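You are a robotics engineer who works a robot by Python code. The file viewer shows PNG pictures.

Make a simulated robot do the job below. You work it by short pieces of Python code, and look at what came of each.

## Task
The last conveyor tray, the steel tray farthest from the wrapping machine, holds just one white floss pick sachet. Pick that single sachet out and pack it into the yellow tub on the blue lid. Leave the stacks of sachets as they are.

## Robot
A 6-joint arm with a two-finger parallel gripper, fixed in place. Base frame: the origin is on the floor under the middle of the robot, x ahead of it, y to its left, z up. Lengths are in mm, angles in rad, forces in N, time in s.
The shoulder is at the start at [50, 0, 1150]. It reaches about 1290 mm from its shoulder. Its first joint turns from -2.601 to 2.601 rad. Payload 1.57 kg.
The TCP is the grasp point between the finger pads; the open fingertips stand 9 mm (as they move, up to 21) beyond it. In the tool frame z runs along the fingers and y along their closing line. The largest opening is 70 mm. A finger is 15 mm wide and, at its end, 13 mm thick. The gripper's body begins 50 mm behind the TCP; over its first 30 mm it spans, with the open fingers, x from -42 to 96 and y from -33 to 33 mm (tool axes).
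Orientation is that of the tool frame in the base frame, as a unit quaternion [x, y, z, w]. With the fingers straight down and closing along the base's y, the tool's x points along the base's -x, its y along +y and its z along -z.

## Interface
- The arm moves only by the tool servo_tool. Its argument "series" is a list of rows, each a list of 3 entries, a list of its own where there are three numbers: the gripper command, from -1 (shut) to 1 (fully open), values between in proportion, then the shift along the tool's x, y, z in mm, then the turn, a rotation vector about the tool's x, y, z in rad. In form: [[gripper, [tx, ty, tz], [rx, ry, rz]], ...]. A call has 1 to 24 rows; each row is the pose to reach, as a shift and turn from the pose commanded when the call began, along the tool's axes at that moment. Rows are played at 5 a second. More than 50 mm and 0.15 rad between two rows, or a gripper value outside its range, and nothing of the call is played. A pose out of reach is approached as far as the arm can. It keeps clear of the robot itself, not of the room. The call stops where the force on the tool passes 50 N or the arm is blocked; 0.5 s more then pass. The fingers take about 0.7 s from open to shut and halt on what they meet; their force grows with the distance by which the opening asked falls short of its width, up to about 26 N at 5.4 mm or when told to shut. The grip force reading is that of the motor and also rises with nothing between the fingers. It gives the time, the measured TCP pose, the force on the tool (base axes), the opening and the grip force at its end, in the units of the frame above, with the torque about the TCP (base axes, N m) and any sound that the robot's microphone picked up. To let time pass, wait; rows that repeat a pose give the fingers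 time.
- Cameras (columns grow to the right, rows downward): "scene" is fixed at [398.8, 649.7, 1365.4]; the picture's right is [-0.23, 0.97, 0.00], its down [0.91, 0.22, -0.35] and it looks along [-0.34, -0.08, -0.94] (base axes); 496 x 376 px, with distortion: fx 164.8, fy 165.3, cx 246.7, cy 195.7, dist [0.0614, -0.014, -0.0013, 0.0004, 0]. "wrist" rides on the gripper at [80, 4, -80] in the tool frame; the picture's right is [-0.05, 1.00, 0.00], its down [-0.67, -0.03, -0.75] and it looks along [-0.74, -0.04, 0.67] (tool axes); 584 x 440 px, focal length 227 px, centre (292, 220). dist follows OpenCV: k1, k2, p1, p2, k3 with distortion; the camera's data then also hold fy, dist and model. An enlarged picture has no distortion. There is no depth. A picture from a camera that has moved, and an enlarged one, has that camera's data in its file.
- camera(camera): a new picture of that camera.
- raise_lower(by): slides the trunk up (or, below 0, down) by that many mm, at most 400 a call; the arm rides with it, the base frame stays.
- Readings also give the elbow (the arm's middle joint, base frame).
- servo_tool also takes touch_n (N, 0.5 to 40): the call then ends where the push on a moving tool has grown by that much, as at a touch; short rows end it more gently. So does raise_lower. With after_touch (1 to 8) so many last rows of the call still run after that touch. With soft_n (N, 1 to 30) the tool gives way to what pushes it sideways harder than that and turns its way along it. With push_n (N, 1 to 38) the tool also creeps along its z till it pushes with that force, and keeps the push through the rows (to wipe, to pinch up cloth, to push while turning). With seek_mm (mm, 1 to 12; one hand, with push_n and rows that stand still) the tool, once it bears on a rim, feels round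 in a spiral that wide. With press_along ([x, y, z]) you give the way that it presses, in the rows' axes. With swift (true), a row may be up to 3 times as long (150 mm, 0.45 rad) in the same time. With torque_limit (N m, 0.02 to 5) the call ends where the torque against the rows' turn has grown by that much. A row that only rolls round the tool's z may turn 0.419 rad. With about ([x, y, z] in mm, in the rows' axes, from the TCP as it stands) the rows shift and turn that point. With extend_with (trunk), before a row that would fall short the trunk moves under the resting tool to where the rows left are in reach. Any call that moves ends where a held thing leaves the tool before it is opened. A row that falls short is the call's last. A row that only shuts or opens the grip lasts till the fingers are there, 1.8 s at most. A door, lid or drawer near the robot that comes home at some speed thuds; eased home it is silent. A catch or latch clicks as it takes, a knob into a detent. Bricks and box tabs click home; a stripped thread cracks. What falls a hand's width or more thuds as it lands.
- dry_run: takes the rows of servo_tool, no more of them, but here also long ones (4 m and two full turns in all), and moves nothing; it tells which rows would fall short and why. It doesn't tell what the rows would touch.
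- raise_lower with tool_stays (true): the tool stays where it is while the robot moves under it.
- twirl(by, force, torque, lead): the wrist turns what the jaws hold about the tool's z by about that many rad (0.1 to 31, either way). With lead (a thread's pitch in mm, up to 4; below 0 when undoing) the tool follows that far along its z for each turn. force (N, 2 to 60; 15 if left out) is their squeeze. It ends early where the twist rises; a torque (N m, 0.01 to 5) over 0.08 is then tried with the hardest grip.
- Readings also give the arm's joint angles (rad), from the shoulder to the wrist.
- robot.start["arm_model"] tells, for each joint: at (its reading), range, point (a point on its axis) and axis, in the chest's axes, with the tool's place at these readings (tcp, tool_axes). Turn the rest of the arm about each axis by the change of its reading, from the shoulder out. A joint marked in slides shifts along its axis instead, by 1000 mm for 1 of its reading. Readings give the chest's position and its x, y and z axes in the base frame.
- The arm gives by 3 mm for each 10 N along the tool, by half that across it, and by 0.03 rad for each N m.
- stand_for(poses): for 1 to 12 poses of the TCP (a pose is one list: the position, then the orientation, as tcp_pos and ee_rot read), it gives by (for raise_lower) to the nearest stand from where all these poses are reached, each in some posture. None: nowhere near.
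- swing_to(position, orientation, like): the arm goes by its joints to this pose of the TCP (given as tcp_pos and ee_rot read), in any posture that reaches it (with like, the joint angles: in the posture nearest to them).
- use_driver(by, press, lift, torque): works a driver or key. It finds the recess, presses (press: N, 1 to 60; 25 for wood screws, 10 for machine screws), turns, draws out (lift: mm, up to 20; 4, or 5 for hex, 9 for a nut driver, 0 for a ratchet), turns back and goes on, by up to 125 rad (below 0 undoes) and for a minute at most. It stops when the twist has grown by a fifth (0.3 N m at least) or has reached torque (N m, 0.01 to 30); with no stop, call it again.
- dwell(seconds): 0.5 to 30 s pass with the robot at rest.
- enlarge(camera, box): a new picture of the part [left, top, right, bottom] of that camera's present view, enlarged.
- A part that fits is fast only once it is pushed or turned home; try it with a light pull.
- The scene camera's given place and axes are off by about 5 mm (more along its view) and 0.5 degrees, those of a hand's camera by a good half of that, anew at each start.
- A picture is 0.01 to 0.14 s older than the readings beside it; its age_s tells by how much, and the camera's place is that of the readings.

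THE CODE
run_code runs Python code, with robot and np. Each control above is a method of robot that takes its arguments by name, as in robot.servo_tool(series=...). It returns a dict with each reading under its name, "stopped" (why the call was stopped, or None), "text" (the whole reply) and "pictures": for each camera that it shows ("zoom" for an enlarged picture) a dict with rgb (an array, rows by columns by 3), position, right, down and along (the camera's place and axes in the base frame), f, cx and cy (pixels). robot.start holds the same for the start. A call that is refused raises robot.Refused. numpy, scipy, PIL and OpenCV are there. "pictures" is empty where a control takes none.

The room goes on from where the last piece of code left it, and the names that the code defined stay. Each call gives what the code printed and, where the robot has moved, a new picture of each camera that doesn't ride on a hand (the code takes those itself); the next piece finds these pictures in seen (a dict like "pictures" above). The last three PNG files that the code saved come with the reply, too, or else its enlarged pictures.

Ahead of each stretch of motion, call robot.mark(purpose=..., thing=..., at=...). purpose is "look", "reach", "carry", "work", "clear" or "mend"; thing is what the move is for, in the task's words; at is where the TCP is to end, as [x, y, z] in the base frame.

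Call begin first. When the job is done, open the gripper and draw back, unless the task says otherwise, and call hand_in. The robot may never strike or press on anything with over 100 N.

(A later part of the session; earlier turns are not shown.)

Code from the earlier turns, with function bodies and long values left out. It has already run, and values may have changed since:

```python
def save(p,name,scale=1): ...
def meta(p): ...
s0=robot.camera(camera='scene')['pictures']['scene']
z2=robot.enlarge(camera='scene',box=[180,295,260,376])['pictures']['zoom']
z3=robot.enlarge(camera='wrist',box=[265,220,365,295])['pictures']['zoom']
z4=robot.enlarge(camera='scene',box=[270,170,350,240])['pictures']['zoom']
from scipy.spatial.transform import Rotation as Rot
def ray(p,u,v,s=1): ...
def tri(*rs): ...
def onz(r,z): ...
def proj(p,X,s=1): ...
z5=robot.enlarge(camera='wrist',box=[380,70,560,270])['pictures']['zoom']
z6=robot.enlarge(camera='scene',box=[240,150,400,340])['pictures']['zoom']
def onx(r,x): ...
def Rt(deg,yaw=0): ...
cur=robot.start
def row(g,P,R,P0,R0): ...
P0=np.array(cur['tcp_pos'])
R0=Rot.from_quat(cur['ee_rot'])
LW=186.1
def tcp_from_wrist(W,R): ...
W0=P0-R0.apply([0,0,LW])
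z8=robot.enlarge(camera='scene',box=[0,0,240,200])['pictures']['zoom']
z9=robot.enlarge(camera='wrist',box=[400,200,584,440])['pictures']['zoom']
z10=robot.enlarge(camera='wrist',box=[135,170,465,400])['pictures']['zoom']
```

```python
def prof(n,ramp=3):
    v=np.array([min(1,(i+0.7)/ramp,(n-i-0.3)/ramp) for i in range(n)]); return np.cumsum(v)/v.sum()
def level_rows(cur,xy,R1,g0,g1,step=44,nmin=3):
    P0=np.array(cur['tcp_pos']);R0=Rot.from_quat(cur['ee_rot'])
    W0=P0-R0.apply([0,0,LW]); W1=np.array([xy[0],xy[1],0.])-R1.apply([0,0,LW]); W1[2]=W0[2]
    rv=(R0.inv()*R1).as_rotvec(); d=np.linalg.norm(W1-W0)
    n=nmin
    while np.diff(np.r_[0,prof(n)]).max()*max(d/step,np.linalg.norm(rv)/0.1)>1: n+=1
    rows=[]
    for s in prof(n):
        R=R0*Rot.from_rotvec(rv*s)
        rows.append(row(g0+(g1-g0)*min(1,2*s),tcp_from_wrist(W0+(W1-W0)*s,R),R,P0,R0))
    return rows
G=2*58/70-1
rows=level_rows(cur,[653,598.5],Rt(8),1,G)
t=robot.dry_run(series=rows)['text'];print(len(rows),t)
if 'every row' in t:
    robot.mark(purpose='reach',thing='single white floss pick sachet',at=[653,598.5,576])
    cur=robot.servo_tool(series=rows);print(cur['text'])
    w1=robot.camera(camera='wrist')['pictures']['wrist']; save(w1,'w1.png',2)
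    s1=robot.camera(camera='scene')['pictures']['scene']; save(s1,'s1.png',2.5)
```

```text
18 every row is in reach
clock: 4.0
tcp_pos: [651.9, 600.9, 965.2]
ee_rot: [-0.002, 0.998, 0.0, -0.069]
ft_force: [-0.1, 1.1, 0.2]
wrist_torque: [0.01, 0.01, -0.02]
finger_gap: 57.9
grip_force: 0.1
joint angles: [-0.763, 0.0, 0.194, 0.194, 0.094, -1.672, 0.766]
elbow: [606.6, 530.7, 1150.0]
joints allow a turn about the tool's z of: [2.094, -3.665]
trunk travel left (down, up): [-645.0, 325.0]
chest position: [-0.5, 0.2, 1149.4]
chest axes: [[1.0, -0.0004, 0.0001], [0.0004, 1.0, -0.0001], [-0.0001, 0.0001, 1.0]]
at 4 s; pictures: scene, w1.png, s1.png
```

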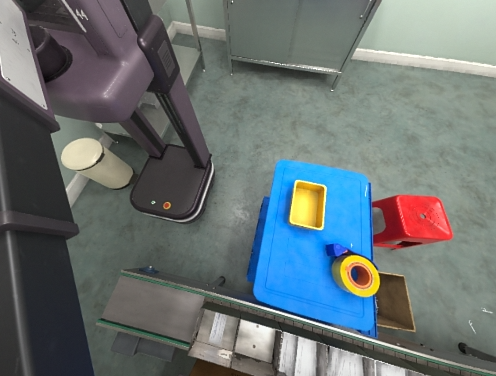

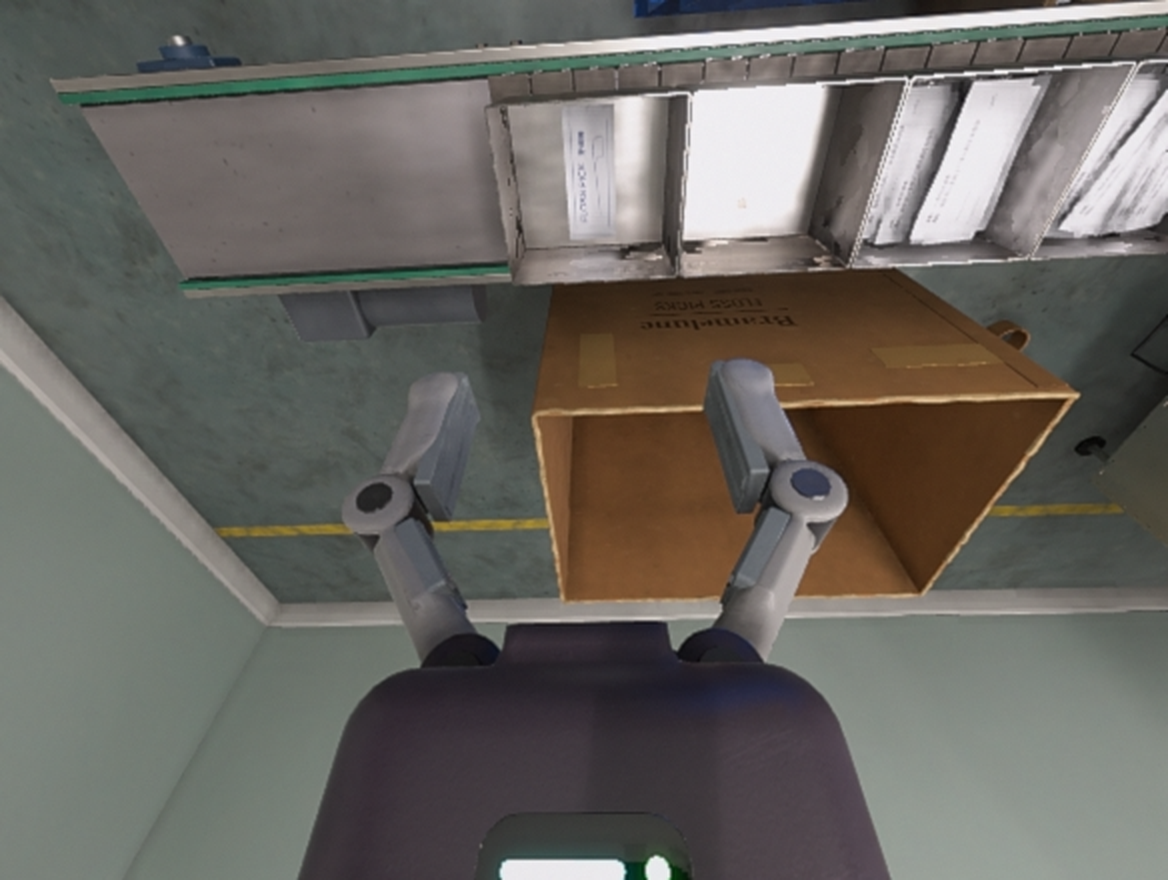

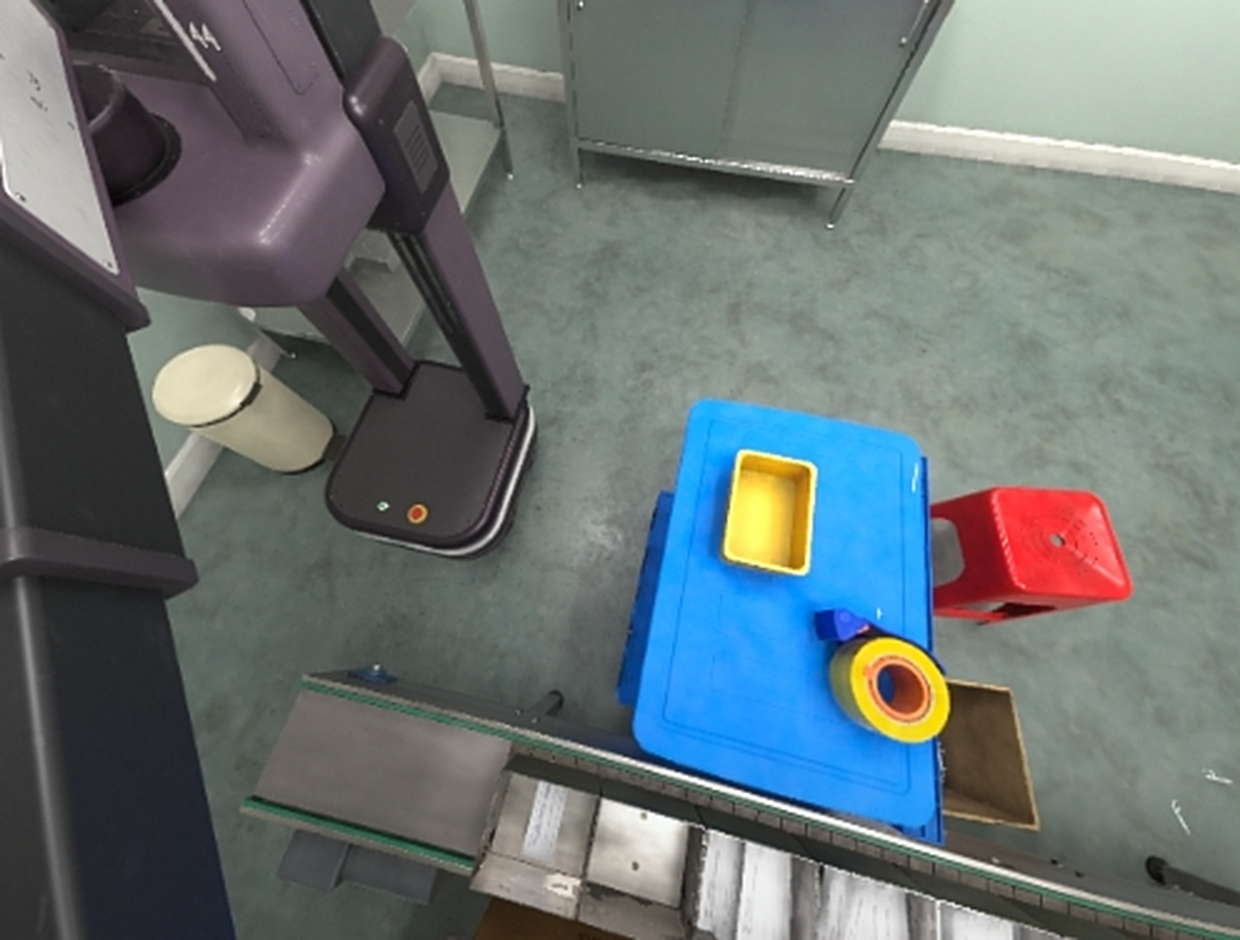

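```python
a1=robot.enlarge(camera='wrist',box=[230,35,370,150])['pictures']['zoom']; save(a1,'a1.png',2); print(meta(a1))
robot.mark(purpose='reach',thing='single white floss pick sachet',at=[652,600,576])
cur=robot.raise_lower(by=-275);print(cur['text'])
a2=robot.enlarge(camera='wrist',box=[170,40,430,260])['pictures']['zoom']; save(a2,'a2.png',2); print(meta(a2))
a3=robot.enlarge(camera='scene',box=[180,295,260,376])['pictures']['zoom']; save(a3,'a3.png',2.5)
```

```text
{'position': array([ 583.9,  603.1, 1056. ]), 'right': array([ 0.1,  1. , -0. ]), 'down': array([ 0.8, -0. ,  0.6]), 'along': array([ 0.6, -0. , -0.8]), 'f': 868.4, 'cx': 261.4, 'cy': 707.8, 'age_s': 0.041}
clock: 7.5
tcp_pos: [651.9, 599.0, 689.7]
ee_rot: [-0.002, 0.998, 0.0, -0.069]
ft_force: [0.2, -0.2, -0.1]
wrist_torque: [0.02, -0.01, 0.03]
finger_gap: 57.9
grip_force: 0.0
joint angles: [-0.763, 0.0, 0.194, 0.194, 0.094, -1.672, 0.766]
elbow: [605.2, 532.2, 874.2]
trunk travel left (down, up): [-370.0, 600.0]
chest position: [-0.0, -0.4, 874.1]
chest axes: [[1.0, -0.0003, 0.0001], [0.0003, 1.0, 0.0], [-0.0001, 0.0, 1.0]]
{'position': array([584.3, 603.2, 781.1]), 'right': array([ 0.1,  1. , -0. ]), 'down': array([ 0.8, -0. ,  0.6]), 'along': array([ 0.6, -0. , -0.8]), 'f': 453.9, 'cx': 276.0, 'cy': 360.0, 'age_s': 0.052}
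at 8 s; pictures: scene, a1.png, a2.png, a3.png
```

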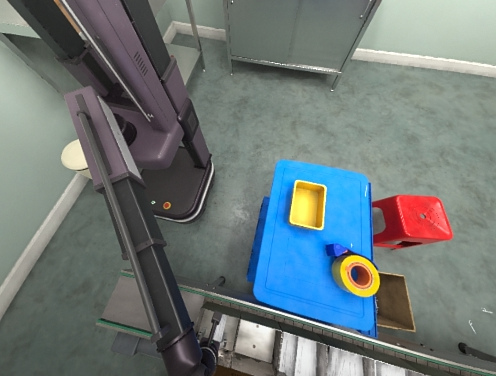

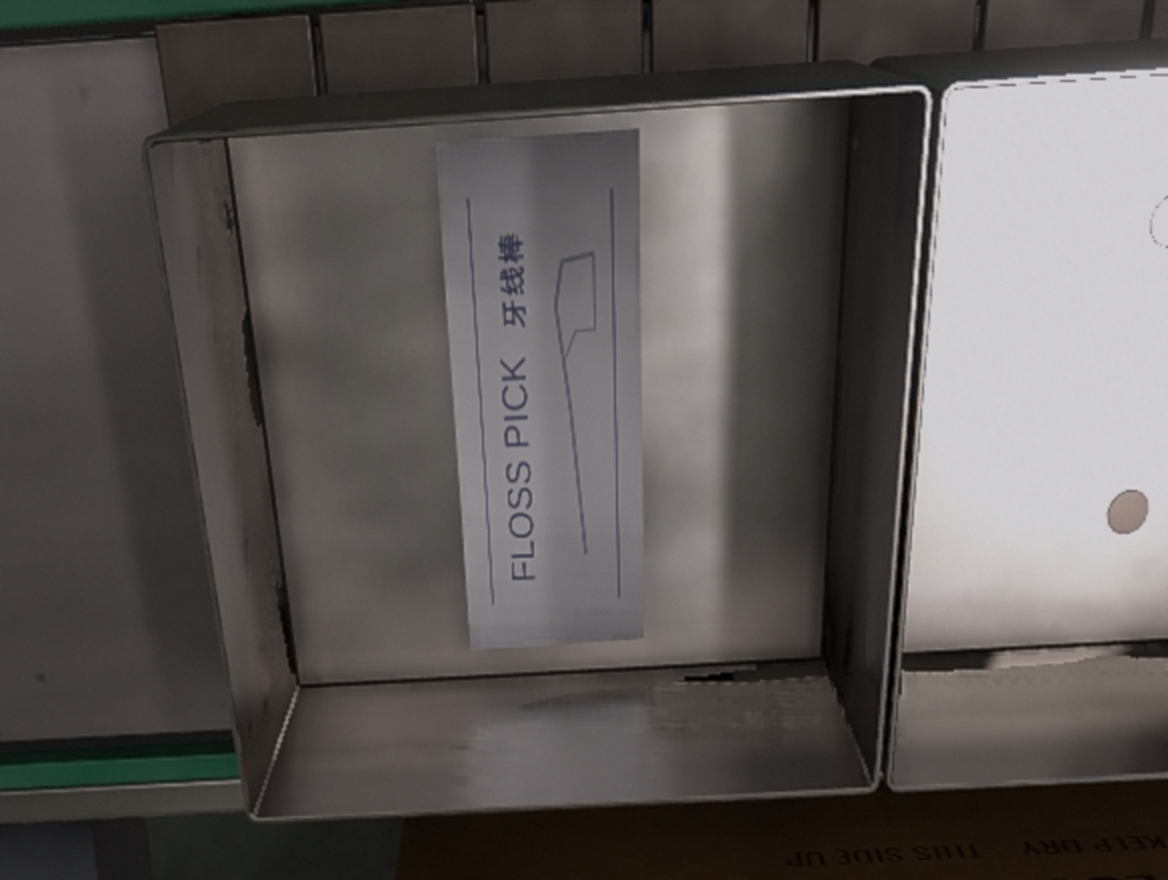

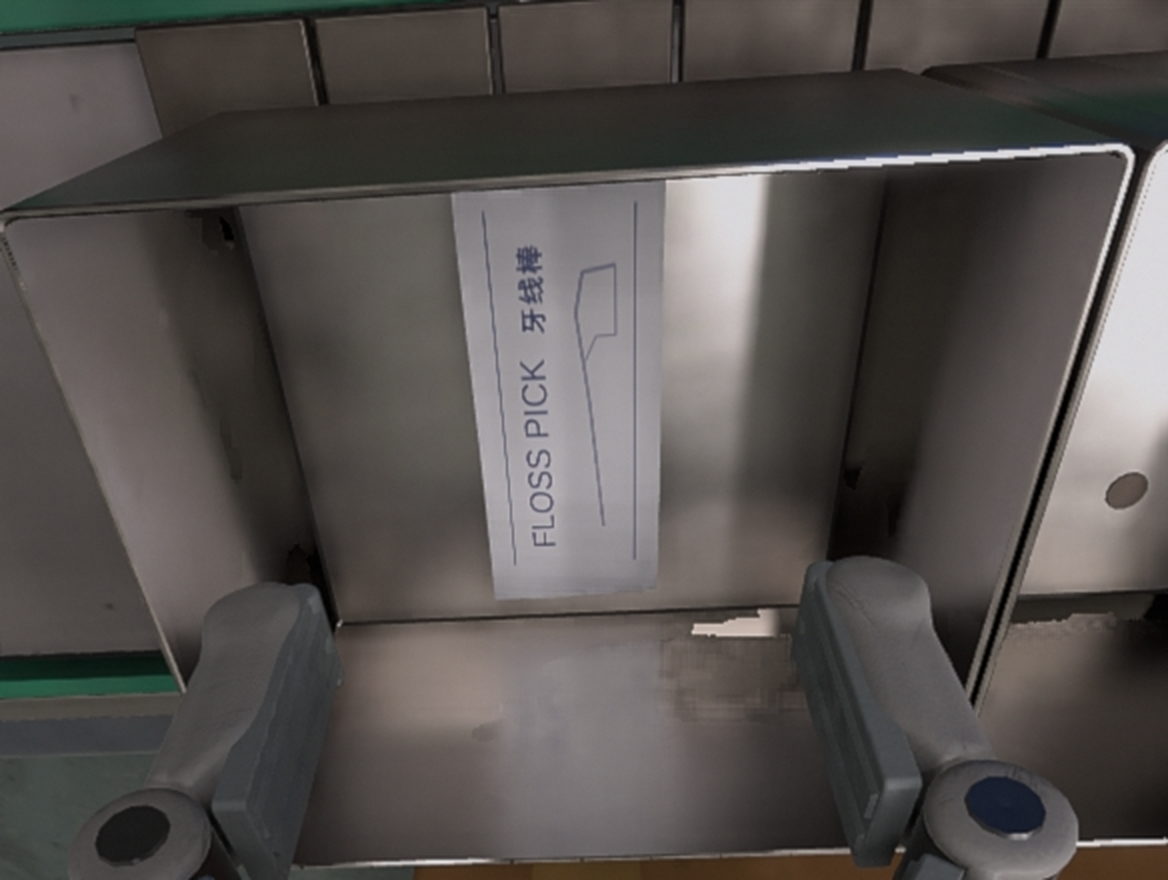

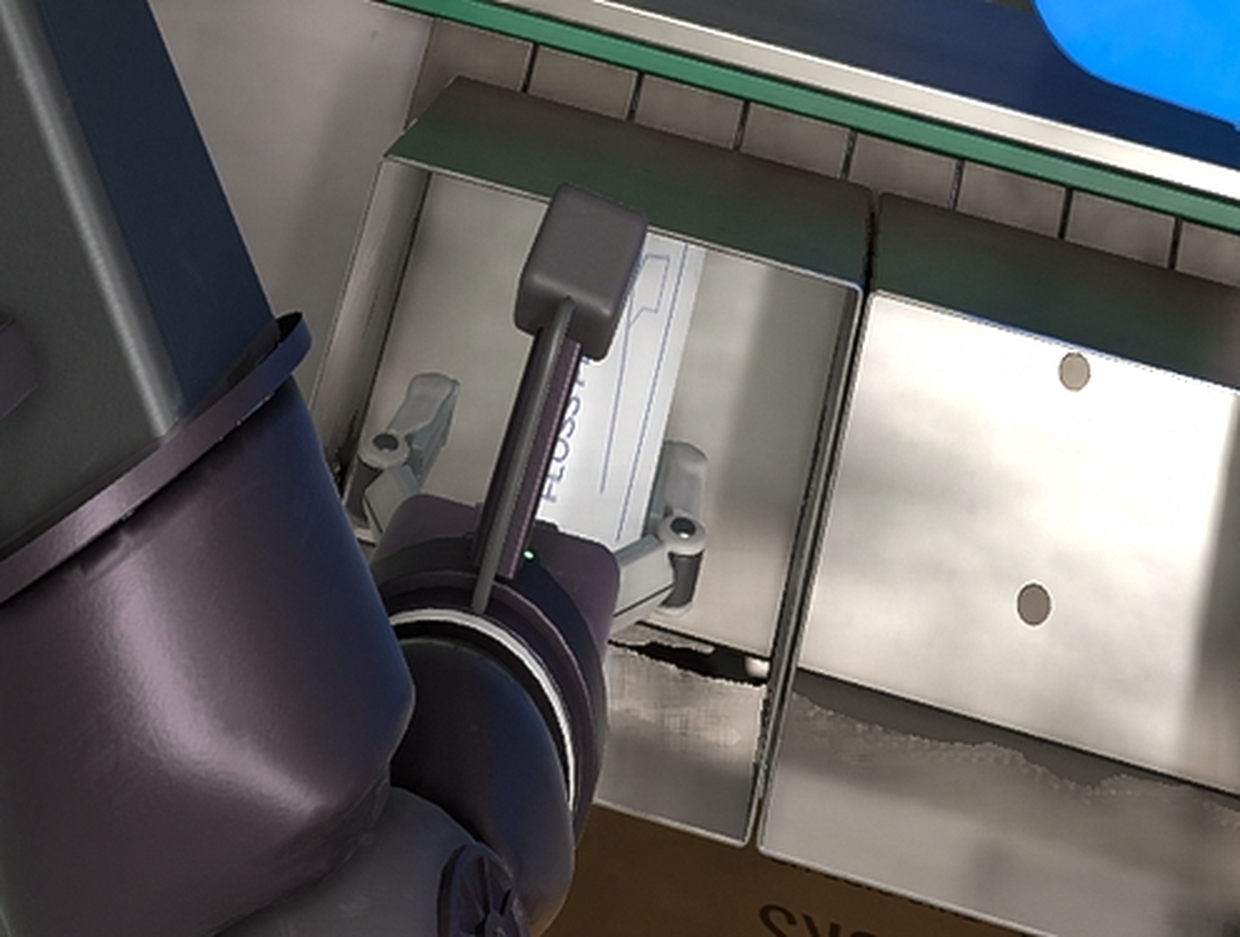

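```python
for n,a,b,c in [('sFL',(471,649),(495,600),(485,547)),('sFR',(644,638),(656,588),(629,587)),('pick tip',(586,553),(605,525),(601,493)),('head',(594,253),(615,264),(670,257)),
              ('rimNL',(146,142),(0,213),(385,157)),('rimNR',(930,88),(1132,149),(863,290)),('floorFL',(299,686),(339,624),(333,535))]:
    print(n,*tri(ray(a1,*a,2),ray(a2,*b,2)),'|',*tri(ray(a1,*a,2),ray(a2,*b,2),ray(z2,*c,2.5)))
print('rimNL',*tri(ray(a1,146,142,2),ray(a2,0,213,2),ray(z3,167,515,2)))
print('rimNR',*tri(ray(a1,930,88,2),ray(a2,1132,149,2),ray(z3,690,499,2)))
print('rimFR',*tri(ray(a1,878,791,2),ray(z3,669,717,2)))
for z in (555,561,567):
    print(z,[onz(ray(a1,*a,2),z) for a in [(437,143),(639,129),(471,649),(644,638)]])
    print(z,[onz(ray(a2,*a,2),z) for a in [(452,195),(665,182),(495,600),(656,588)]])
print('far rim',onz(ray(a2,600,857,2),654),onz(ray(a2,600,857,2),660))
# fingers in tool frame
def tool_ray(r,cur):
    R=Rot.from_quat(cur['ee_rot']);return R.inv().apply(r[0]-np.array(cur['tcp_pos'])),R.inv().apply(r[1])
for a,x in [((132,833),9),((1005,805),9),((316,590),7.5),((810,566),7.5),((342,660),-7.5),((792,640),-7.5)]:
    print(a,onx(tool_ray(ray(a2,*a,2),cur),x))
for a,x in [((112,355),9),((1037,325),9),((298,122),7.5),((838,96),7.5)]:
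    print('open',a,onx(tool_ray(ray(z10,*a,2),robot.start),x))
a4=robot.enlarge(camera='wrist',box=[250,130,350,205])['pictures']['zoom']; save(a4,'a4.png',2); print(meta(a4))
```

```text
sFL [731.  576.4 551. ] [0.3, 0.3] | [724.7 576.1 557. ] [4.3, 2.5, 6.6]
sFR [731.5 624.5 547.3] [0.4, 0.4] | [724.5 623.3 555.2] [4.6, 1.8, 6.3]
pick tip [708.2 609.2 550.3] [0.6, 0.6] | [702.9 608.2 555.4] [3.9, 2.6, 6.3]
head [641.2 612.9 548.3] [0.3, 0.3] | [643.2 612.  524.3] [1.3, 4.2, 5.4]
rimNL [608.1 524.8 641.2] [0.3, 0.3] | [607.2 521.9 632.2] [2.1, 2.8, 3.8]
rimNR [607.3 674.4 646. ] [0.2, 0.2] | [605.2 674.4 642. ] [2.6, 3.0, 5.5]
floorFL [739.6 526.8 547.5] [0.3, 0.3] | [735.1 526.9 550.2] [3.4, 2.8, 6.0]
rimNL [607.5 527.2 646.7] [1.4, 0.8, 0.9]
rimNR [607.5 675.4 646. ] [1.0, 0.9, 1.8]
rimFR [739.8 676.  646.8] [1.1, 1.1]
555 [array([617.1, 576.5, 555. ]), array([616.9, 623.5, 555. ]), array([729.8, 576.3, 555. ]), array([729.3, 623.8, 555. ])]
555 [array([623.8, 577.3, 555. ]), array([623.6, 623.8, 555. ]), array([728.5, 577.1, 555. ]), array([726.6, 624.2, 555. ])]
561 [array([616.7, 576.8, 561. ]), array([616.5, 623.3, 561. ]), array([728. , 576.6, 561. ]), array([727.5, 623.6, 561. ])]
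561 [array([622.7, 578. , 561. ]), array([622.6, 623.3, 561. ]), array([724.7, 577.8, 561. ]), array([722.8, 623.6, 561. ])]
567 [array([616.3, 577.1, 567. ]), array([616.1, 623.1, 567. ]), array([726.3, 577. , 567. ]), array([725.8, 623.3, 567. ])]
567 [array([621.7, 578.7, 567. ]), array([621.5, 622.7, 567. ]), array([720.8, 578.5, 567. ]), array([719. , 623.1, 567. ])]
far rim [729.8 604.7 654. ] [722.9 604.6 660. ]
(132, 833) [  9.  -40.3 -30.6]
(1005, 805) [  9.   42.7 -30.7]
(316, 590) [  7.5 -29.2   6.7]
(810, 566) [ 7.5 32.1  7.2]
(342, 660) [ -7.5 -29.9   9.6]
(792, 640) [-7.5 32.4  9.9]
open (112, 355) [  9.  -47.5 -34.8]
open (1037, 325) [  9.   48.3 -34.5]
open (298, 122) [  7.5 -36.2   2.9]
open (838, 96) [ 7.5 37.6  3.7]
{'position': array([584.3, 603.2, 781.1]), 'right': array([ 0.1,  1. , -0. ]), 'down': array([ 0.8, -0. ,  0.6]), 'along': array([ 0.6, -0. , -0.8]), 'f': 1325.4, 'cx': 245.3, 'cy': 526.6, 'age_s': 0.052}
at 8 s; pictures: a4.png
```

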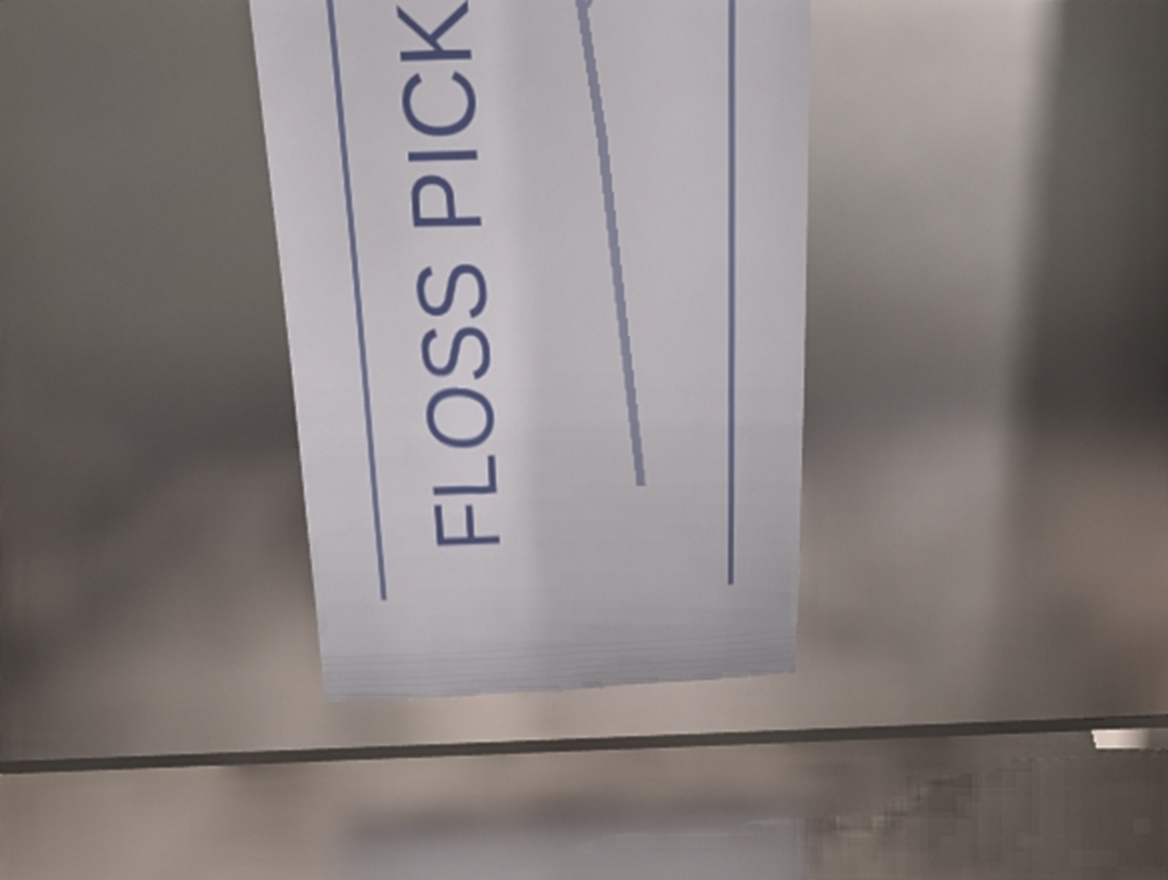

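```python
robot.mark(purpose='reach',thing='single white floss pick sachet',at=[662,599.5,563])
R=Rot.from_quat(cur['ee_rot'])
cur=robot.servo_tool(series=[[G,R.inv().apply([d,0,0]).tolist(),[0,0,0]] for d in (5,10)]);print(cur['tcp_pos'],cur['stopped'])
cur=robot.raise_lower(by=-108);print(cur['text'])
b1=robot.camera(camera='wrist')['pictures']['wrist']; save(b1,'b1.png',2); print(meta(b1))
b3=robot.enlarge(camera='scene',box=[180,295,260,376])['pictures']['zoom']; save(b3,'b3.png',2.5)
```

```text
[663.1, 598.5, 689.9] None
clock: 9.8
tcp_pos: [661.8, 599.4, 580.7]
ee_rot: [-0.002, 0.998, 0.0, -0.069]
ft_force: [0.5, -0.1, -0.3]
wrist_torque: [-0.01, -0.01, 0.0]
finger_gap: 57.9
grip_force: 0.0
joint angles: [-0.754, 0.0, 0.197, 0.197, 0.094, -1.672, 0.757]
elbow: [615.9, 533.0, 763.1]
trunk travel left (down, up): [-262.0, 708.0]
chest position: [0.8, 0.1, 766.1]
chest axes: [[1.0, -0.0002, -0.0001], [0.0002, 1.0, -0.0003], [0.0001, 0.0003, 1.0]]
{'position': array([594.1, 602.7, 670.5]), 'right': array([ 0.1,  1. , -0. ]), 'down': array([ 0.8, -0. ,  0.6]), 'along': array([ 0.6, -0. , -0.8]), 'f': 227.0, 'cx': 292.0, 'cy': 220.0, 'age_s': 0.041}
at 10 s; pictures: scene, b1.png, b3.png
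```

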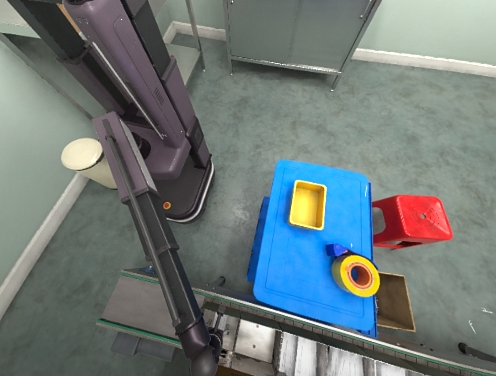

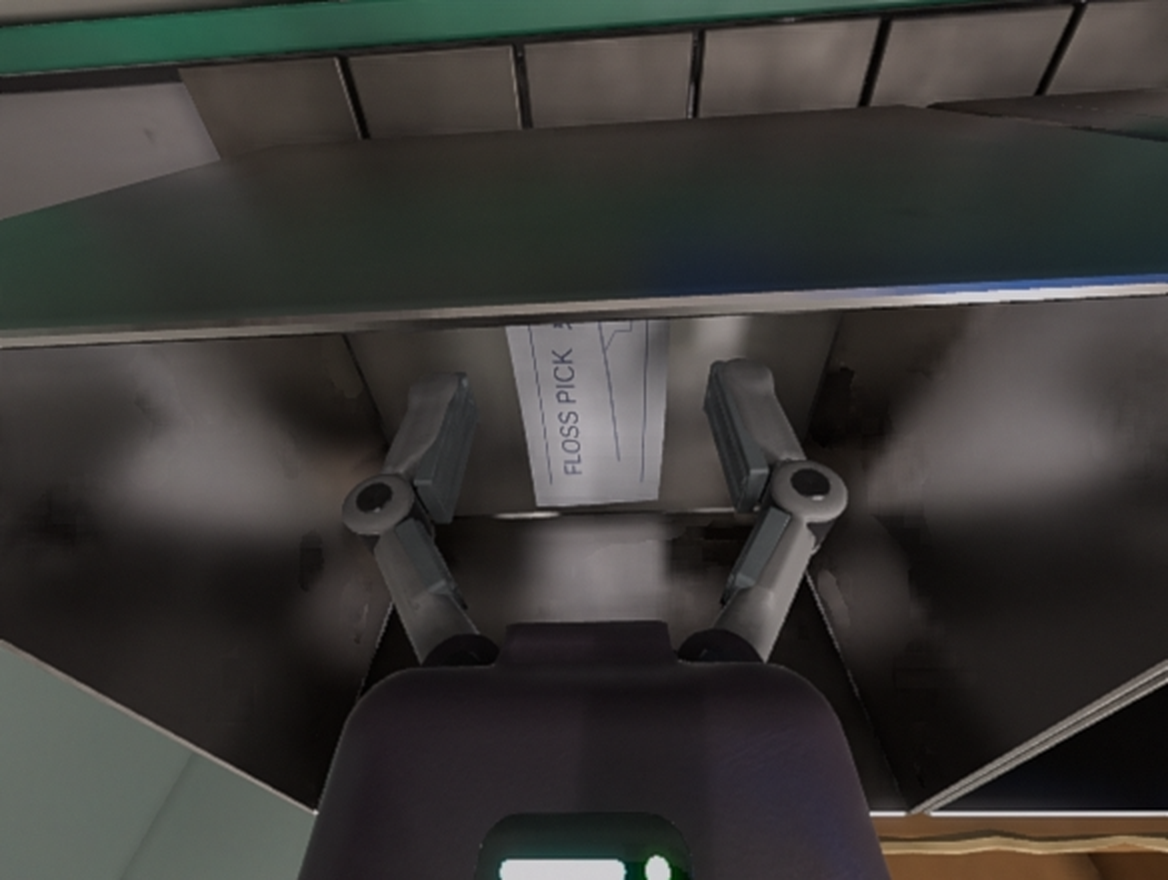

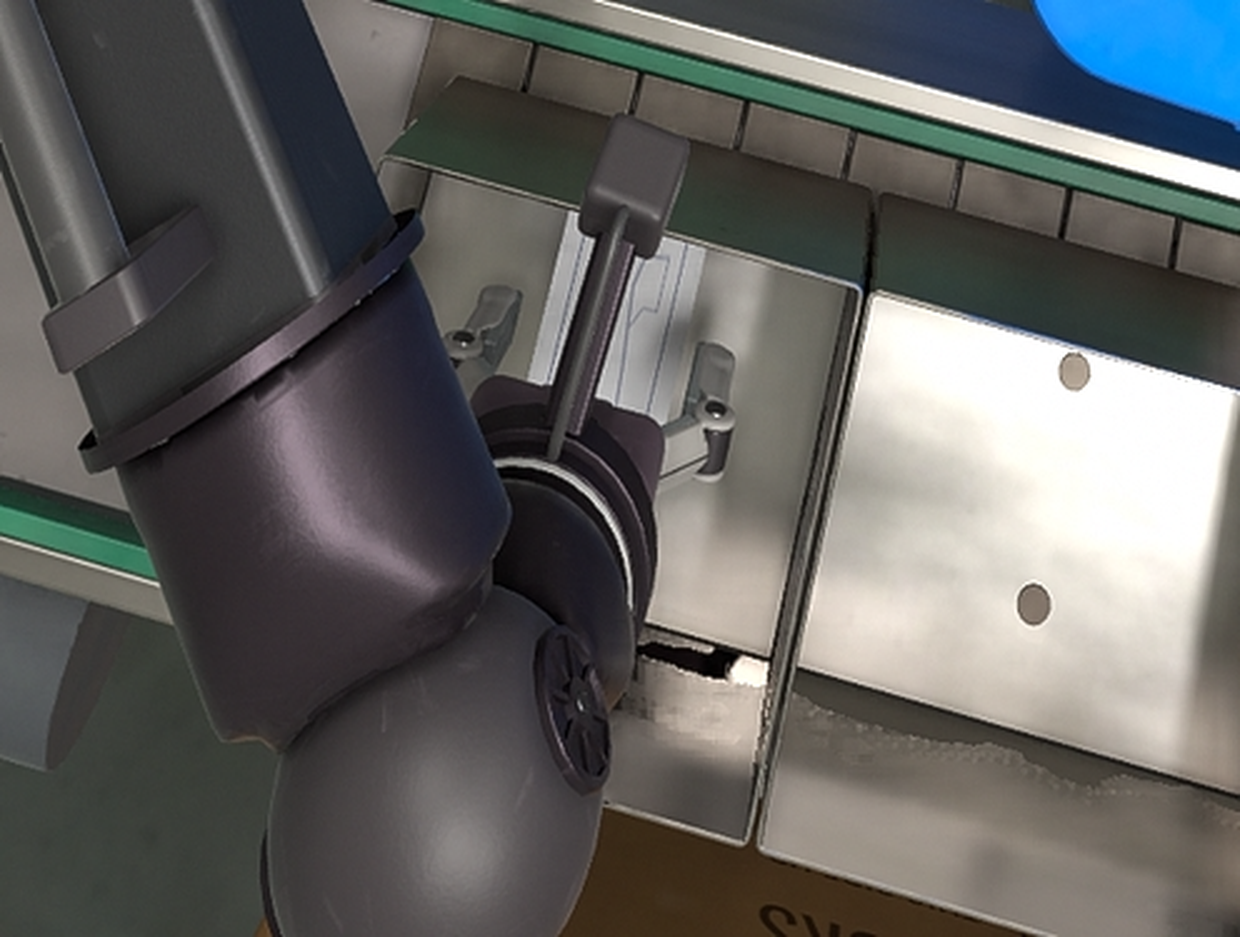

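```python
for n,a,b,c in [('sFL',(471,649),(495,600),(537,506)),('sFR',(644,638),(656,588),(658,499)),('pick tip',(586,553),(605,525),(619,461))]:
    print(n,*tri(ray(a1,*a,2),ray(a2,*b,2),ray(b1,*c,2)))
print('near rim',onx(ray(b1,590,305,2),607.5),'far rim',onx(ray(b1,915,812,2),739.8))
cur=robot.raise_lower(by=-24,touch_n=2.5);print(cur['text'])
c1=robot.camera(camera='wrist')['pictures']['wrist']; save(c1,'c1.png',2); print(meta(c1))
c3=robot.enlarge(camera='scene',box=[195,305,245,350])['pictures']['zoom']; save(c3,'c3.png',2.5)
```

```text
sFL [732.3 575.7 547.6] [0.4, 1.0, 0.9]
sFR [732.3 624.5 545.3] [0.3, 0.7, 0.4]
pick tip [709.3 609.  546.8] [0.4, 1.1, 0.7]
near rim [607.5 602.1 639.8] far rim [739.8 676.  643.5]
clock: 11.8
tcp_pos: [661.1, 600.0, 559.3]
ee_rot: [-0.002, 0.998, 0.0, -0.069]
ft_force: [-0.1, 0.1, -0.9]
wrist_torque: [0.0, -0.01, -0.01]
finger_gap: 57.9
grip_force: 0.0
joint angles: [-0.754, 0.0, 0.197, 0.197, 0.094, -1.672, 0.757]
elbow: [614.1, 532.2, 745.7]
trunk travel left (down, up): [-238.0, 732.0]
chest position: [0.1, -0.1, 742.3]
chest axes: [[1.0, -0.0002, 0.0001], [0.0002, 1.0, -0.0001], [-0.0001, 0.0001, 1.0]]
{'position': array([593.2, 604.4, 650.7]), 'right': array([ 0.1,  1. , -0. ]), 'down': array([ 0.8, -0. ,  0.6]), 'along': array([ 0.6, -0. , -0.8]), 'f': 227.0, 'cx': 292.0, 'cy': 220.0, 'age_s': 0.031}
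at 12 s; pictures: scene, c1.png, c3.png
```

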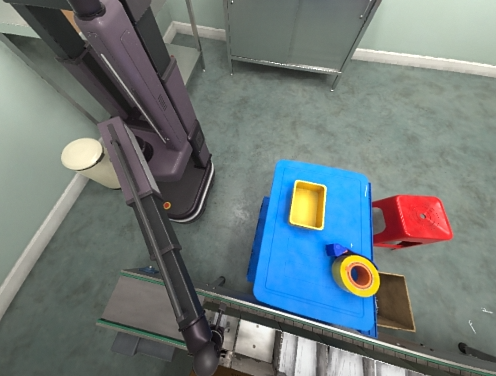

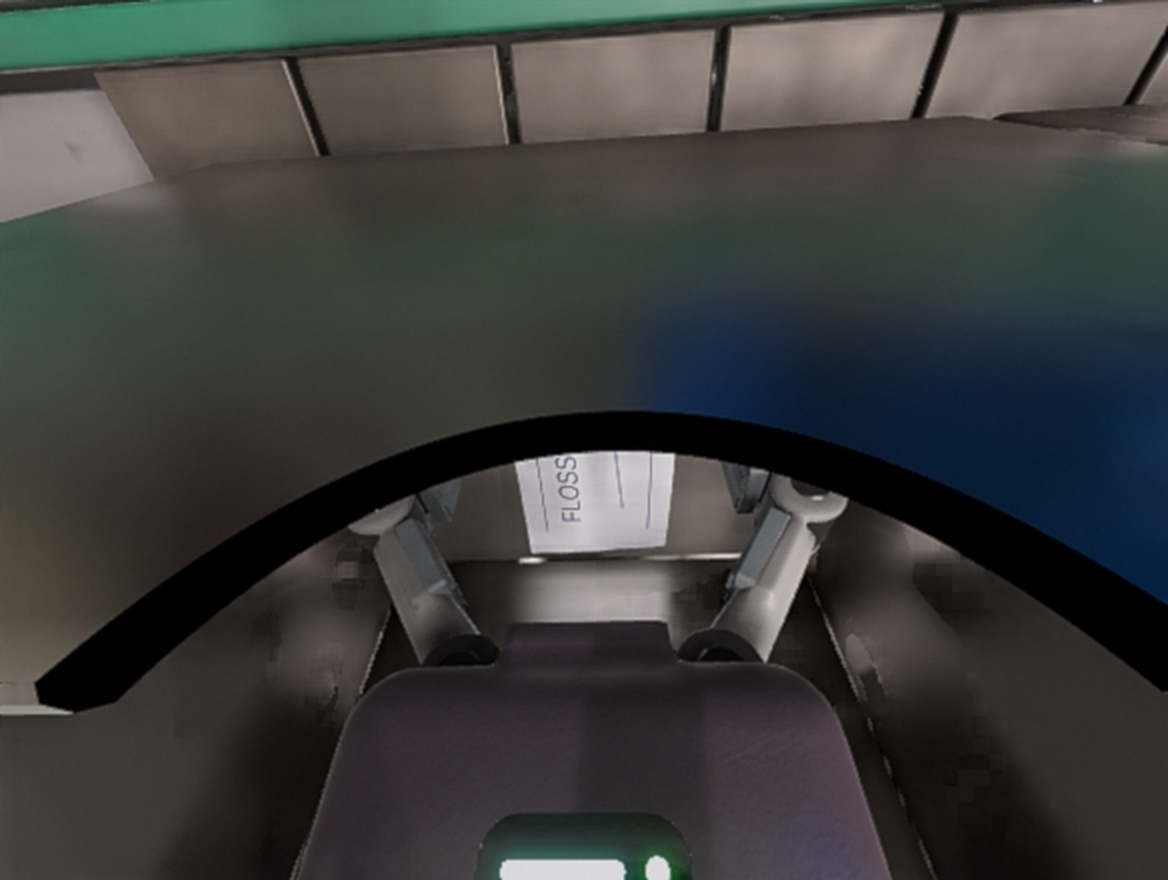

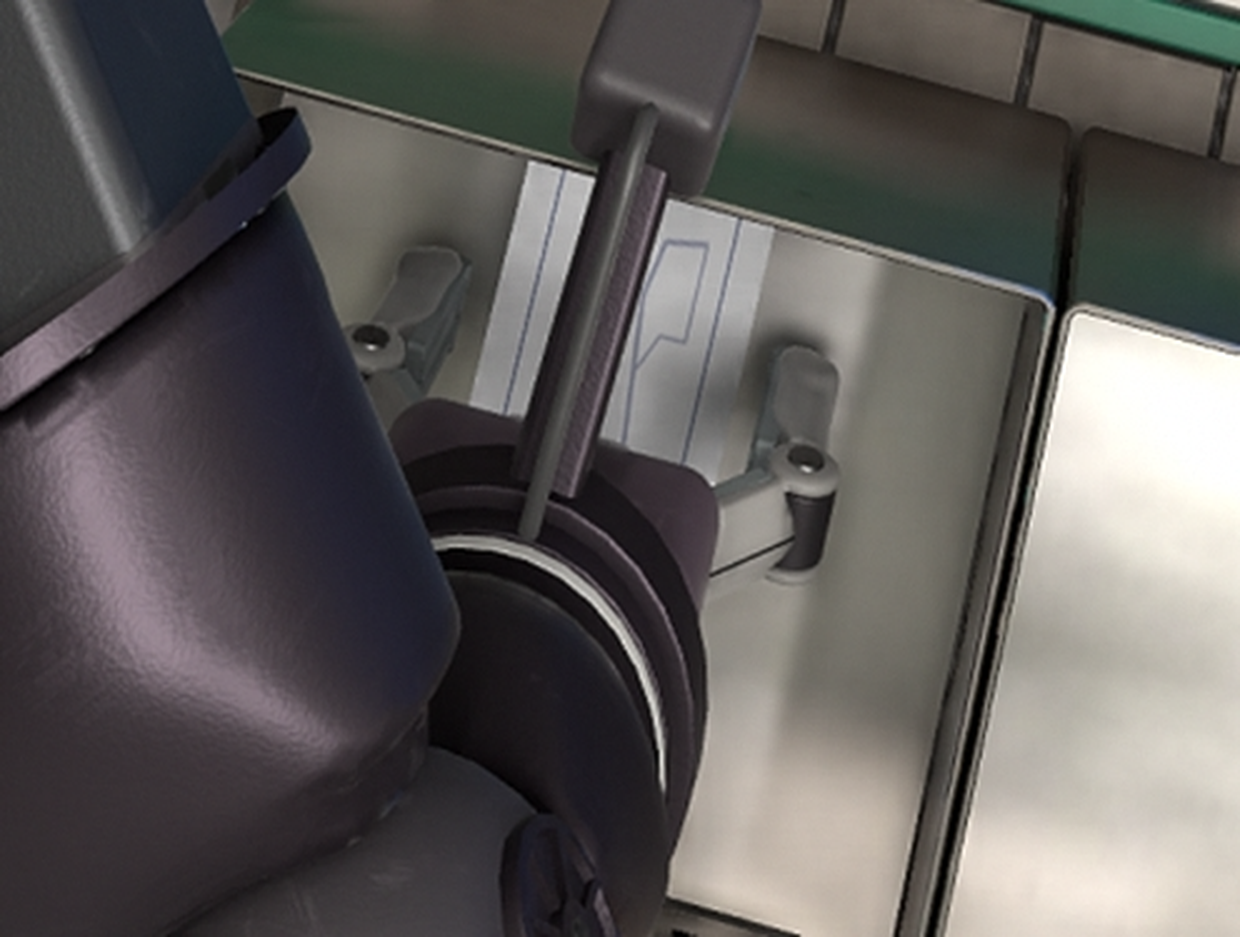

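```python
cur=robot.raise_lower(by=-6,touch_n=2);print(cur['text'])
c3=robot.enlarge(camera='scene',box=[195,305,245,350])['pictures']['zoom']; save(c3,'c3.png',2.5)
c2=robot.camera(camera='wrist')['pictures']['wrist']; save(c2,'c2.png',2); print(meta(c2))
```

```text
clock: 13.0
tcp_pos: [661.2, 599.3, 553.5]
ee_rot: [-0.002, 0.998, 0.0, -0.069]
ft_force: [-0.2, -0.3, 3.2]
wrist_torque: [0.0, -0.06, -0.04]
finger_gap: 57.9
grip_force: 0.3
joint angles: [-0.754, 0.0, 0.197, 0.197, 0.094, -1.672, 0.757]
elbow: [614.3, 532.8, 738.3]
trunk travel left (down, up): [-233.0, 737.0]
chest position: [-0.8, 0.0, 737.3]
chest axes: [[1.0, -0.0002, 0.0003], [0.0002, 1.0, 0.0001], [-0.0003, -0.0001, 1.0]]
stopped: the force on the tool changed by as much as was asked; the commanded pose is now the measured one
{'position': array([592.8, 602.1, 644. ]), 'right': array([ 0.1,  1. , -0. ]), 'down': array([ 0.8, -0. ,  0.6]), 'along': array([ 0.6, -0. , -0.8]), 'f': 227.0, 'cx': 292.0, 'cy': 220.0, 'age_s': 0.029}
at 13 s; pictures: scene, c3.png, c2.png
```

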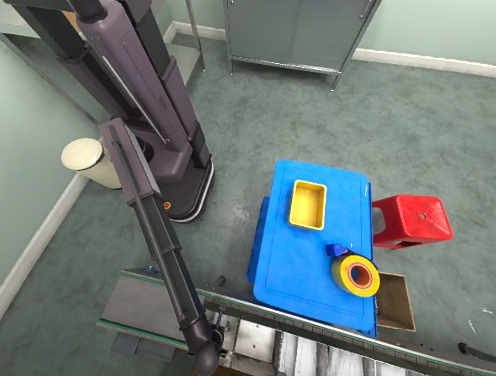

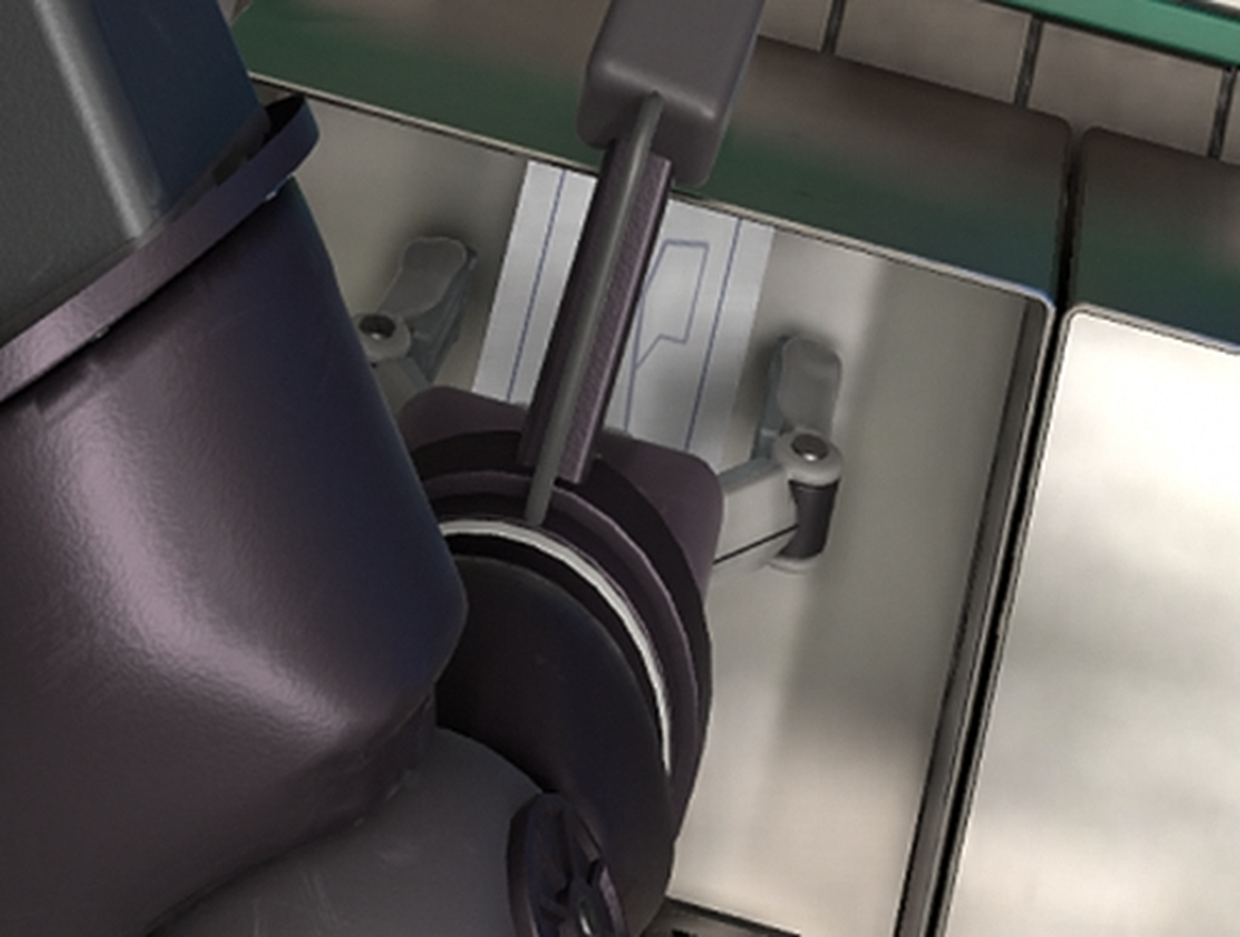

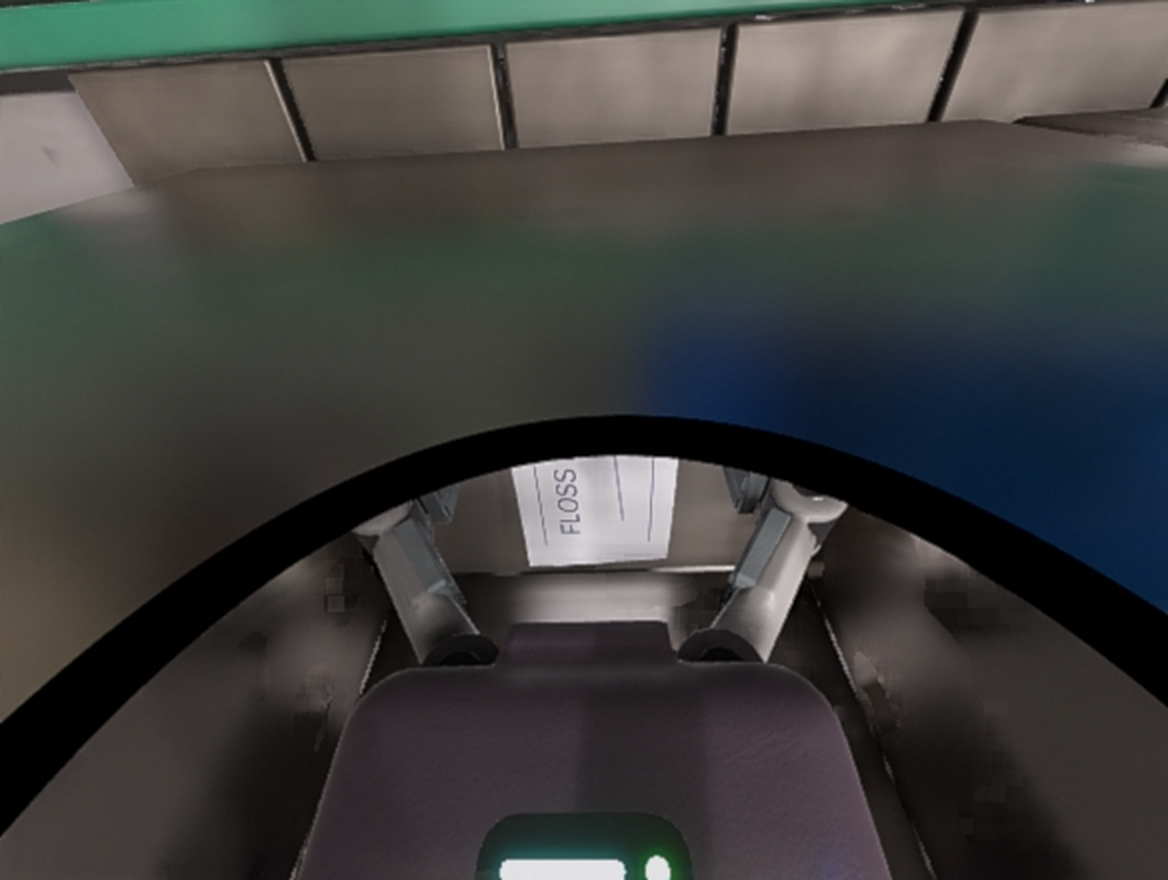

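```python
def gc(mm): return 2*mm/70-1
robot.mark(purpose='reach',thing='single white floss pick sachet',at=[661.2,599.3,554])
GH=gc(42.5)
cur=robot.servo_tool(series=[[g,[0,0,0],[0,0,0]] for g in (gc(50),GH)]);print(cur['text'])
c3=robot.enlarge(camera='scene',box=[195,305,245,350])['pictures']['zoom']; save(c3,'c3.png',2.5)
c4=robot.camera(camera='wrist')['pictures']['wrist']; save(c4,'c4.png',2)
```

```text
clock: 14.3
tcp_pos: [661.6, 597.8, 555.9]
ee_rot: [0.0, 0.998, 0.0, -0.065]
ft_force: [1.9, 1.0, 31.3]
mean force: [1.33, 0.07, 21.14]
wrist_torque: [-0.05, -0.18, 0.0]
finger_gap: 49.5
grip_force: 16.2
joint angles: [-0.756, 0.0, 0.197, 0.197, 0.091, -1.669, 0.759]
elbow: [613.1, 528.3, 738.2]
joints allow a turn about the tool's z of: [2.094, -3.665]
trunk travel left (down, up): [-233.0, 737.0]
chest position: [-1.1, -1.8, 738.3]
chest axes: [[1.0, -0.0002, 0.002], [0.0002, 1.0, 0.0016], [-0.002, -0.0016, 1.0]]
at 14 s; pictures: scene, c3.png, c4.png
```

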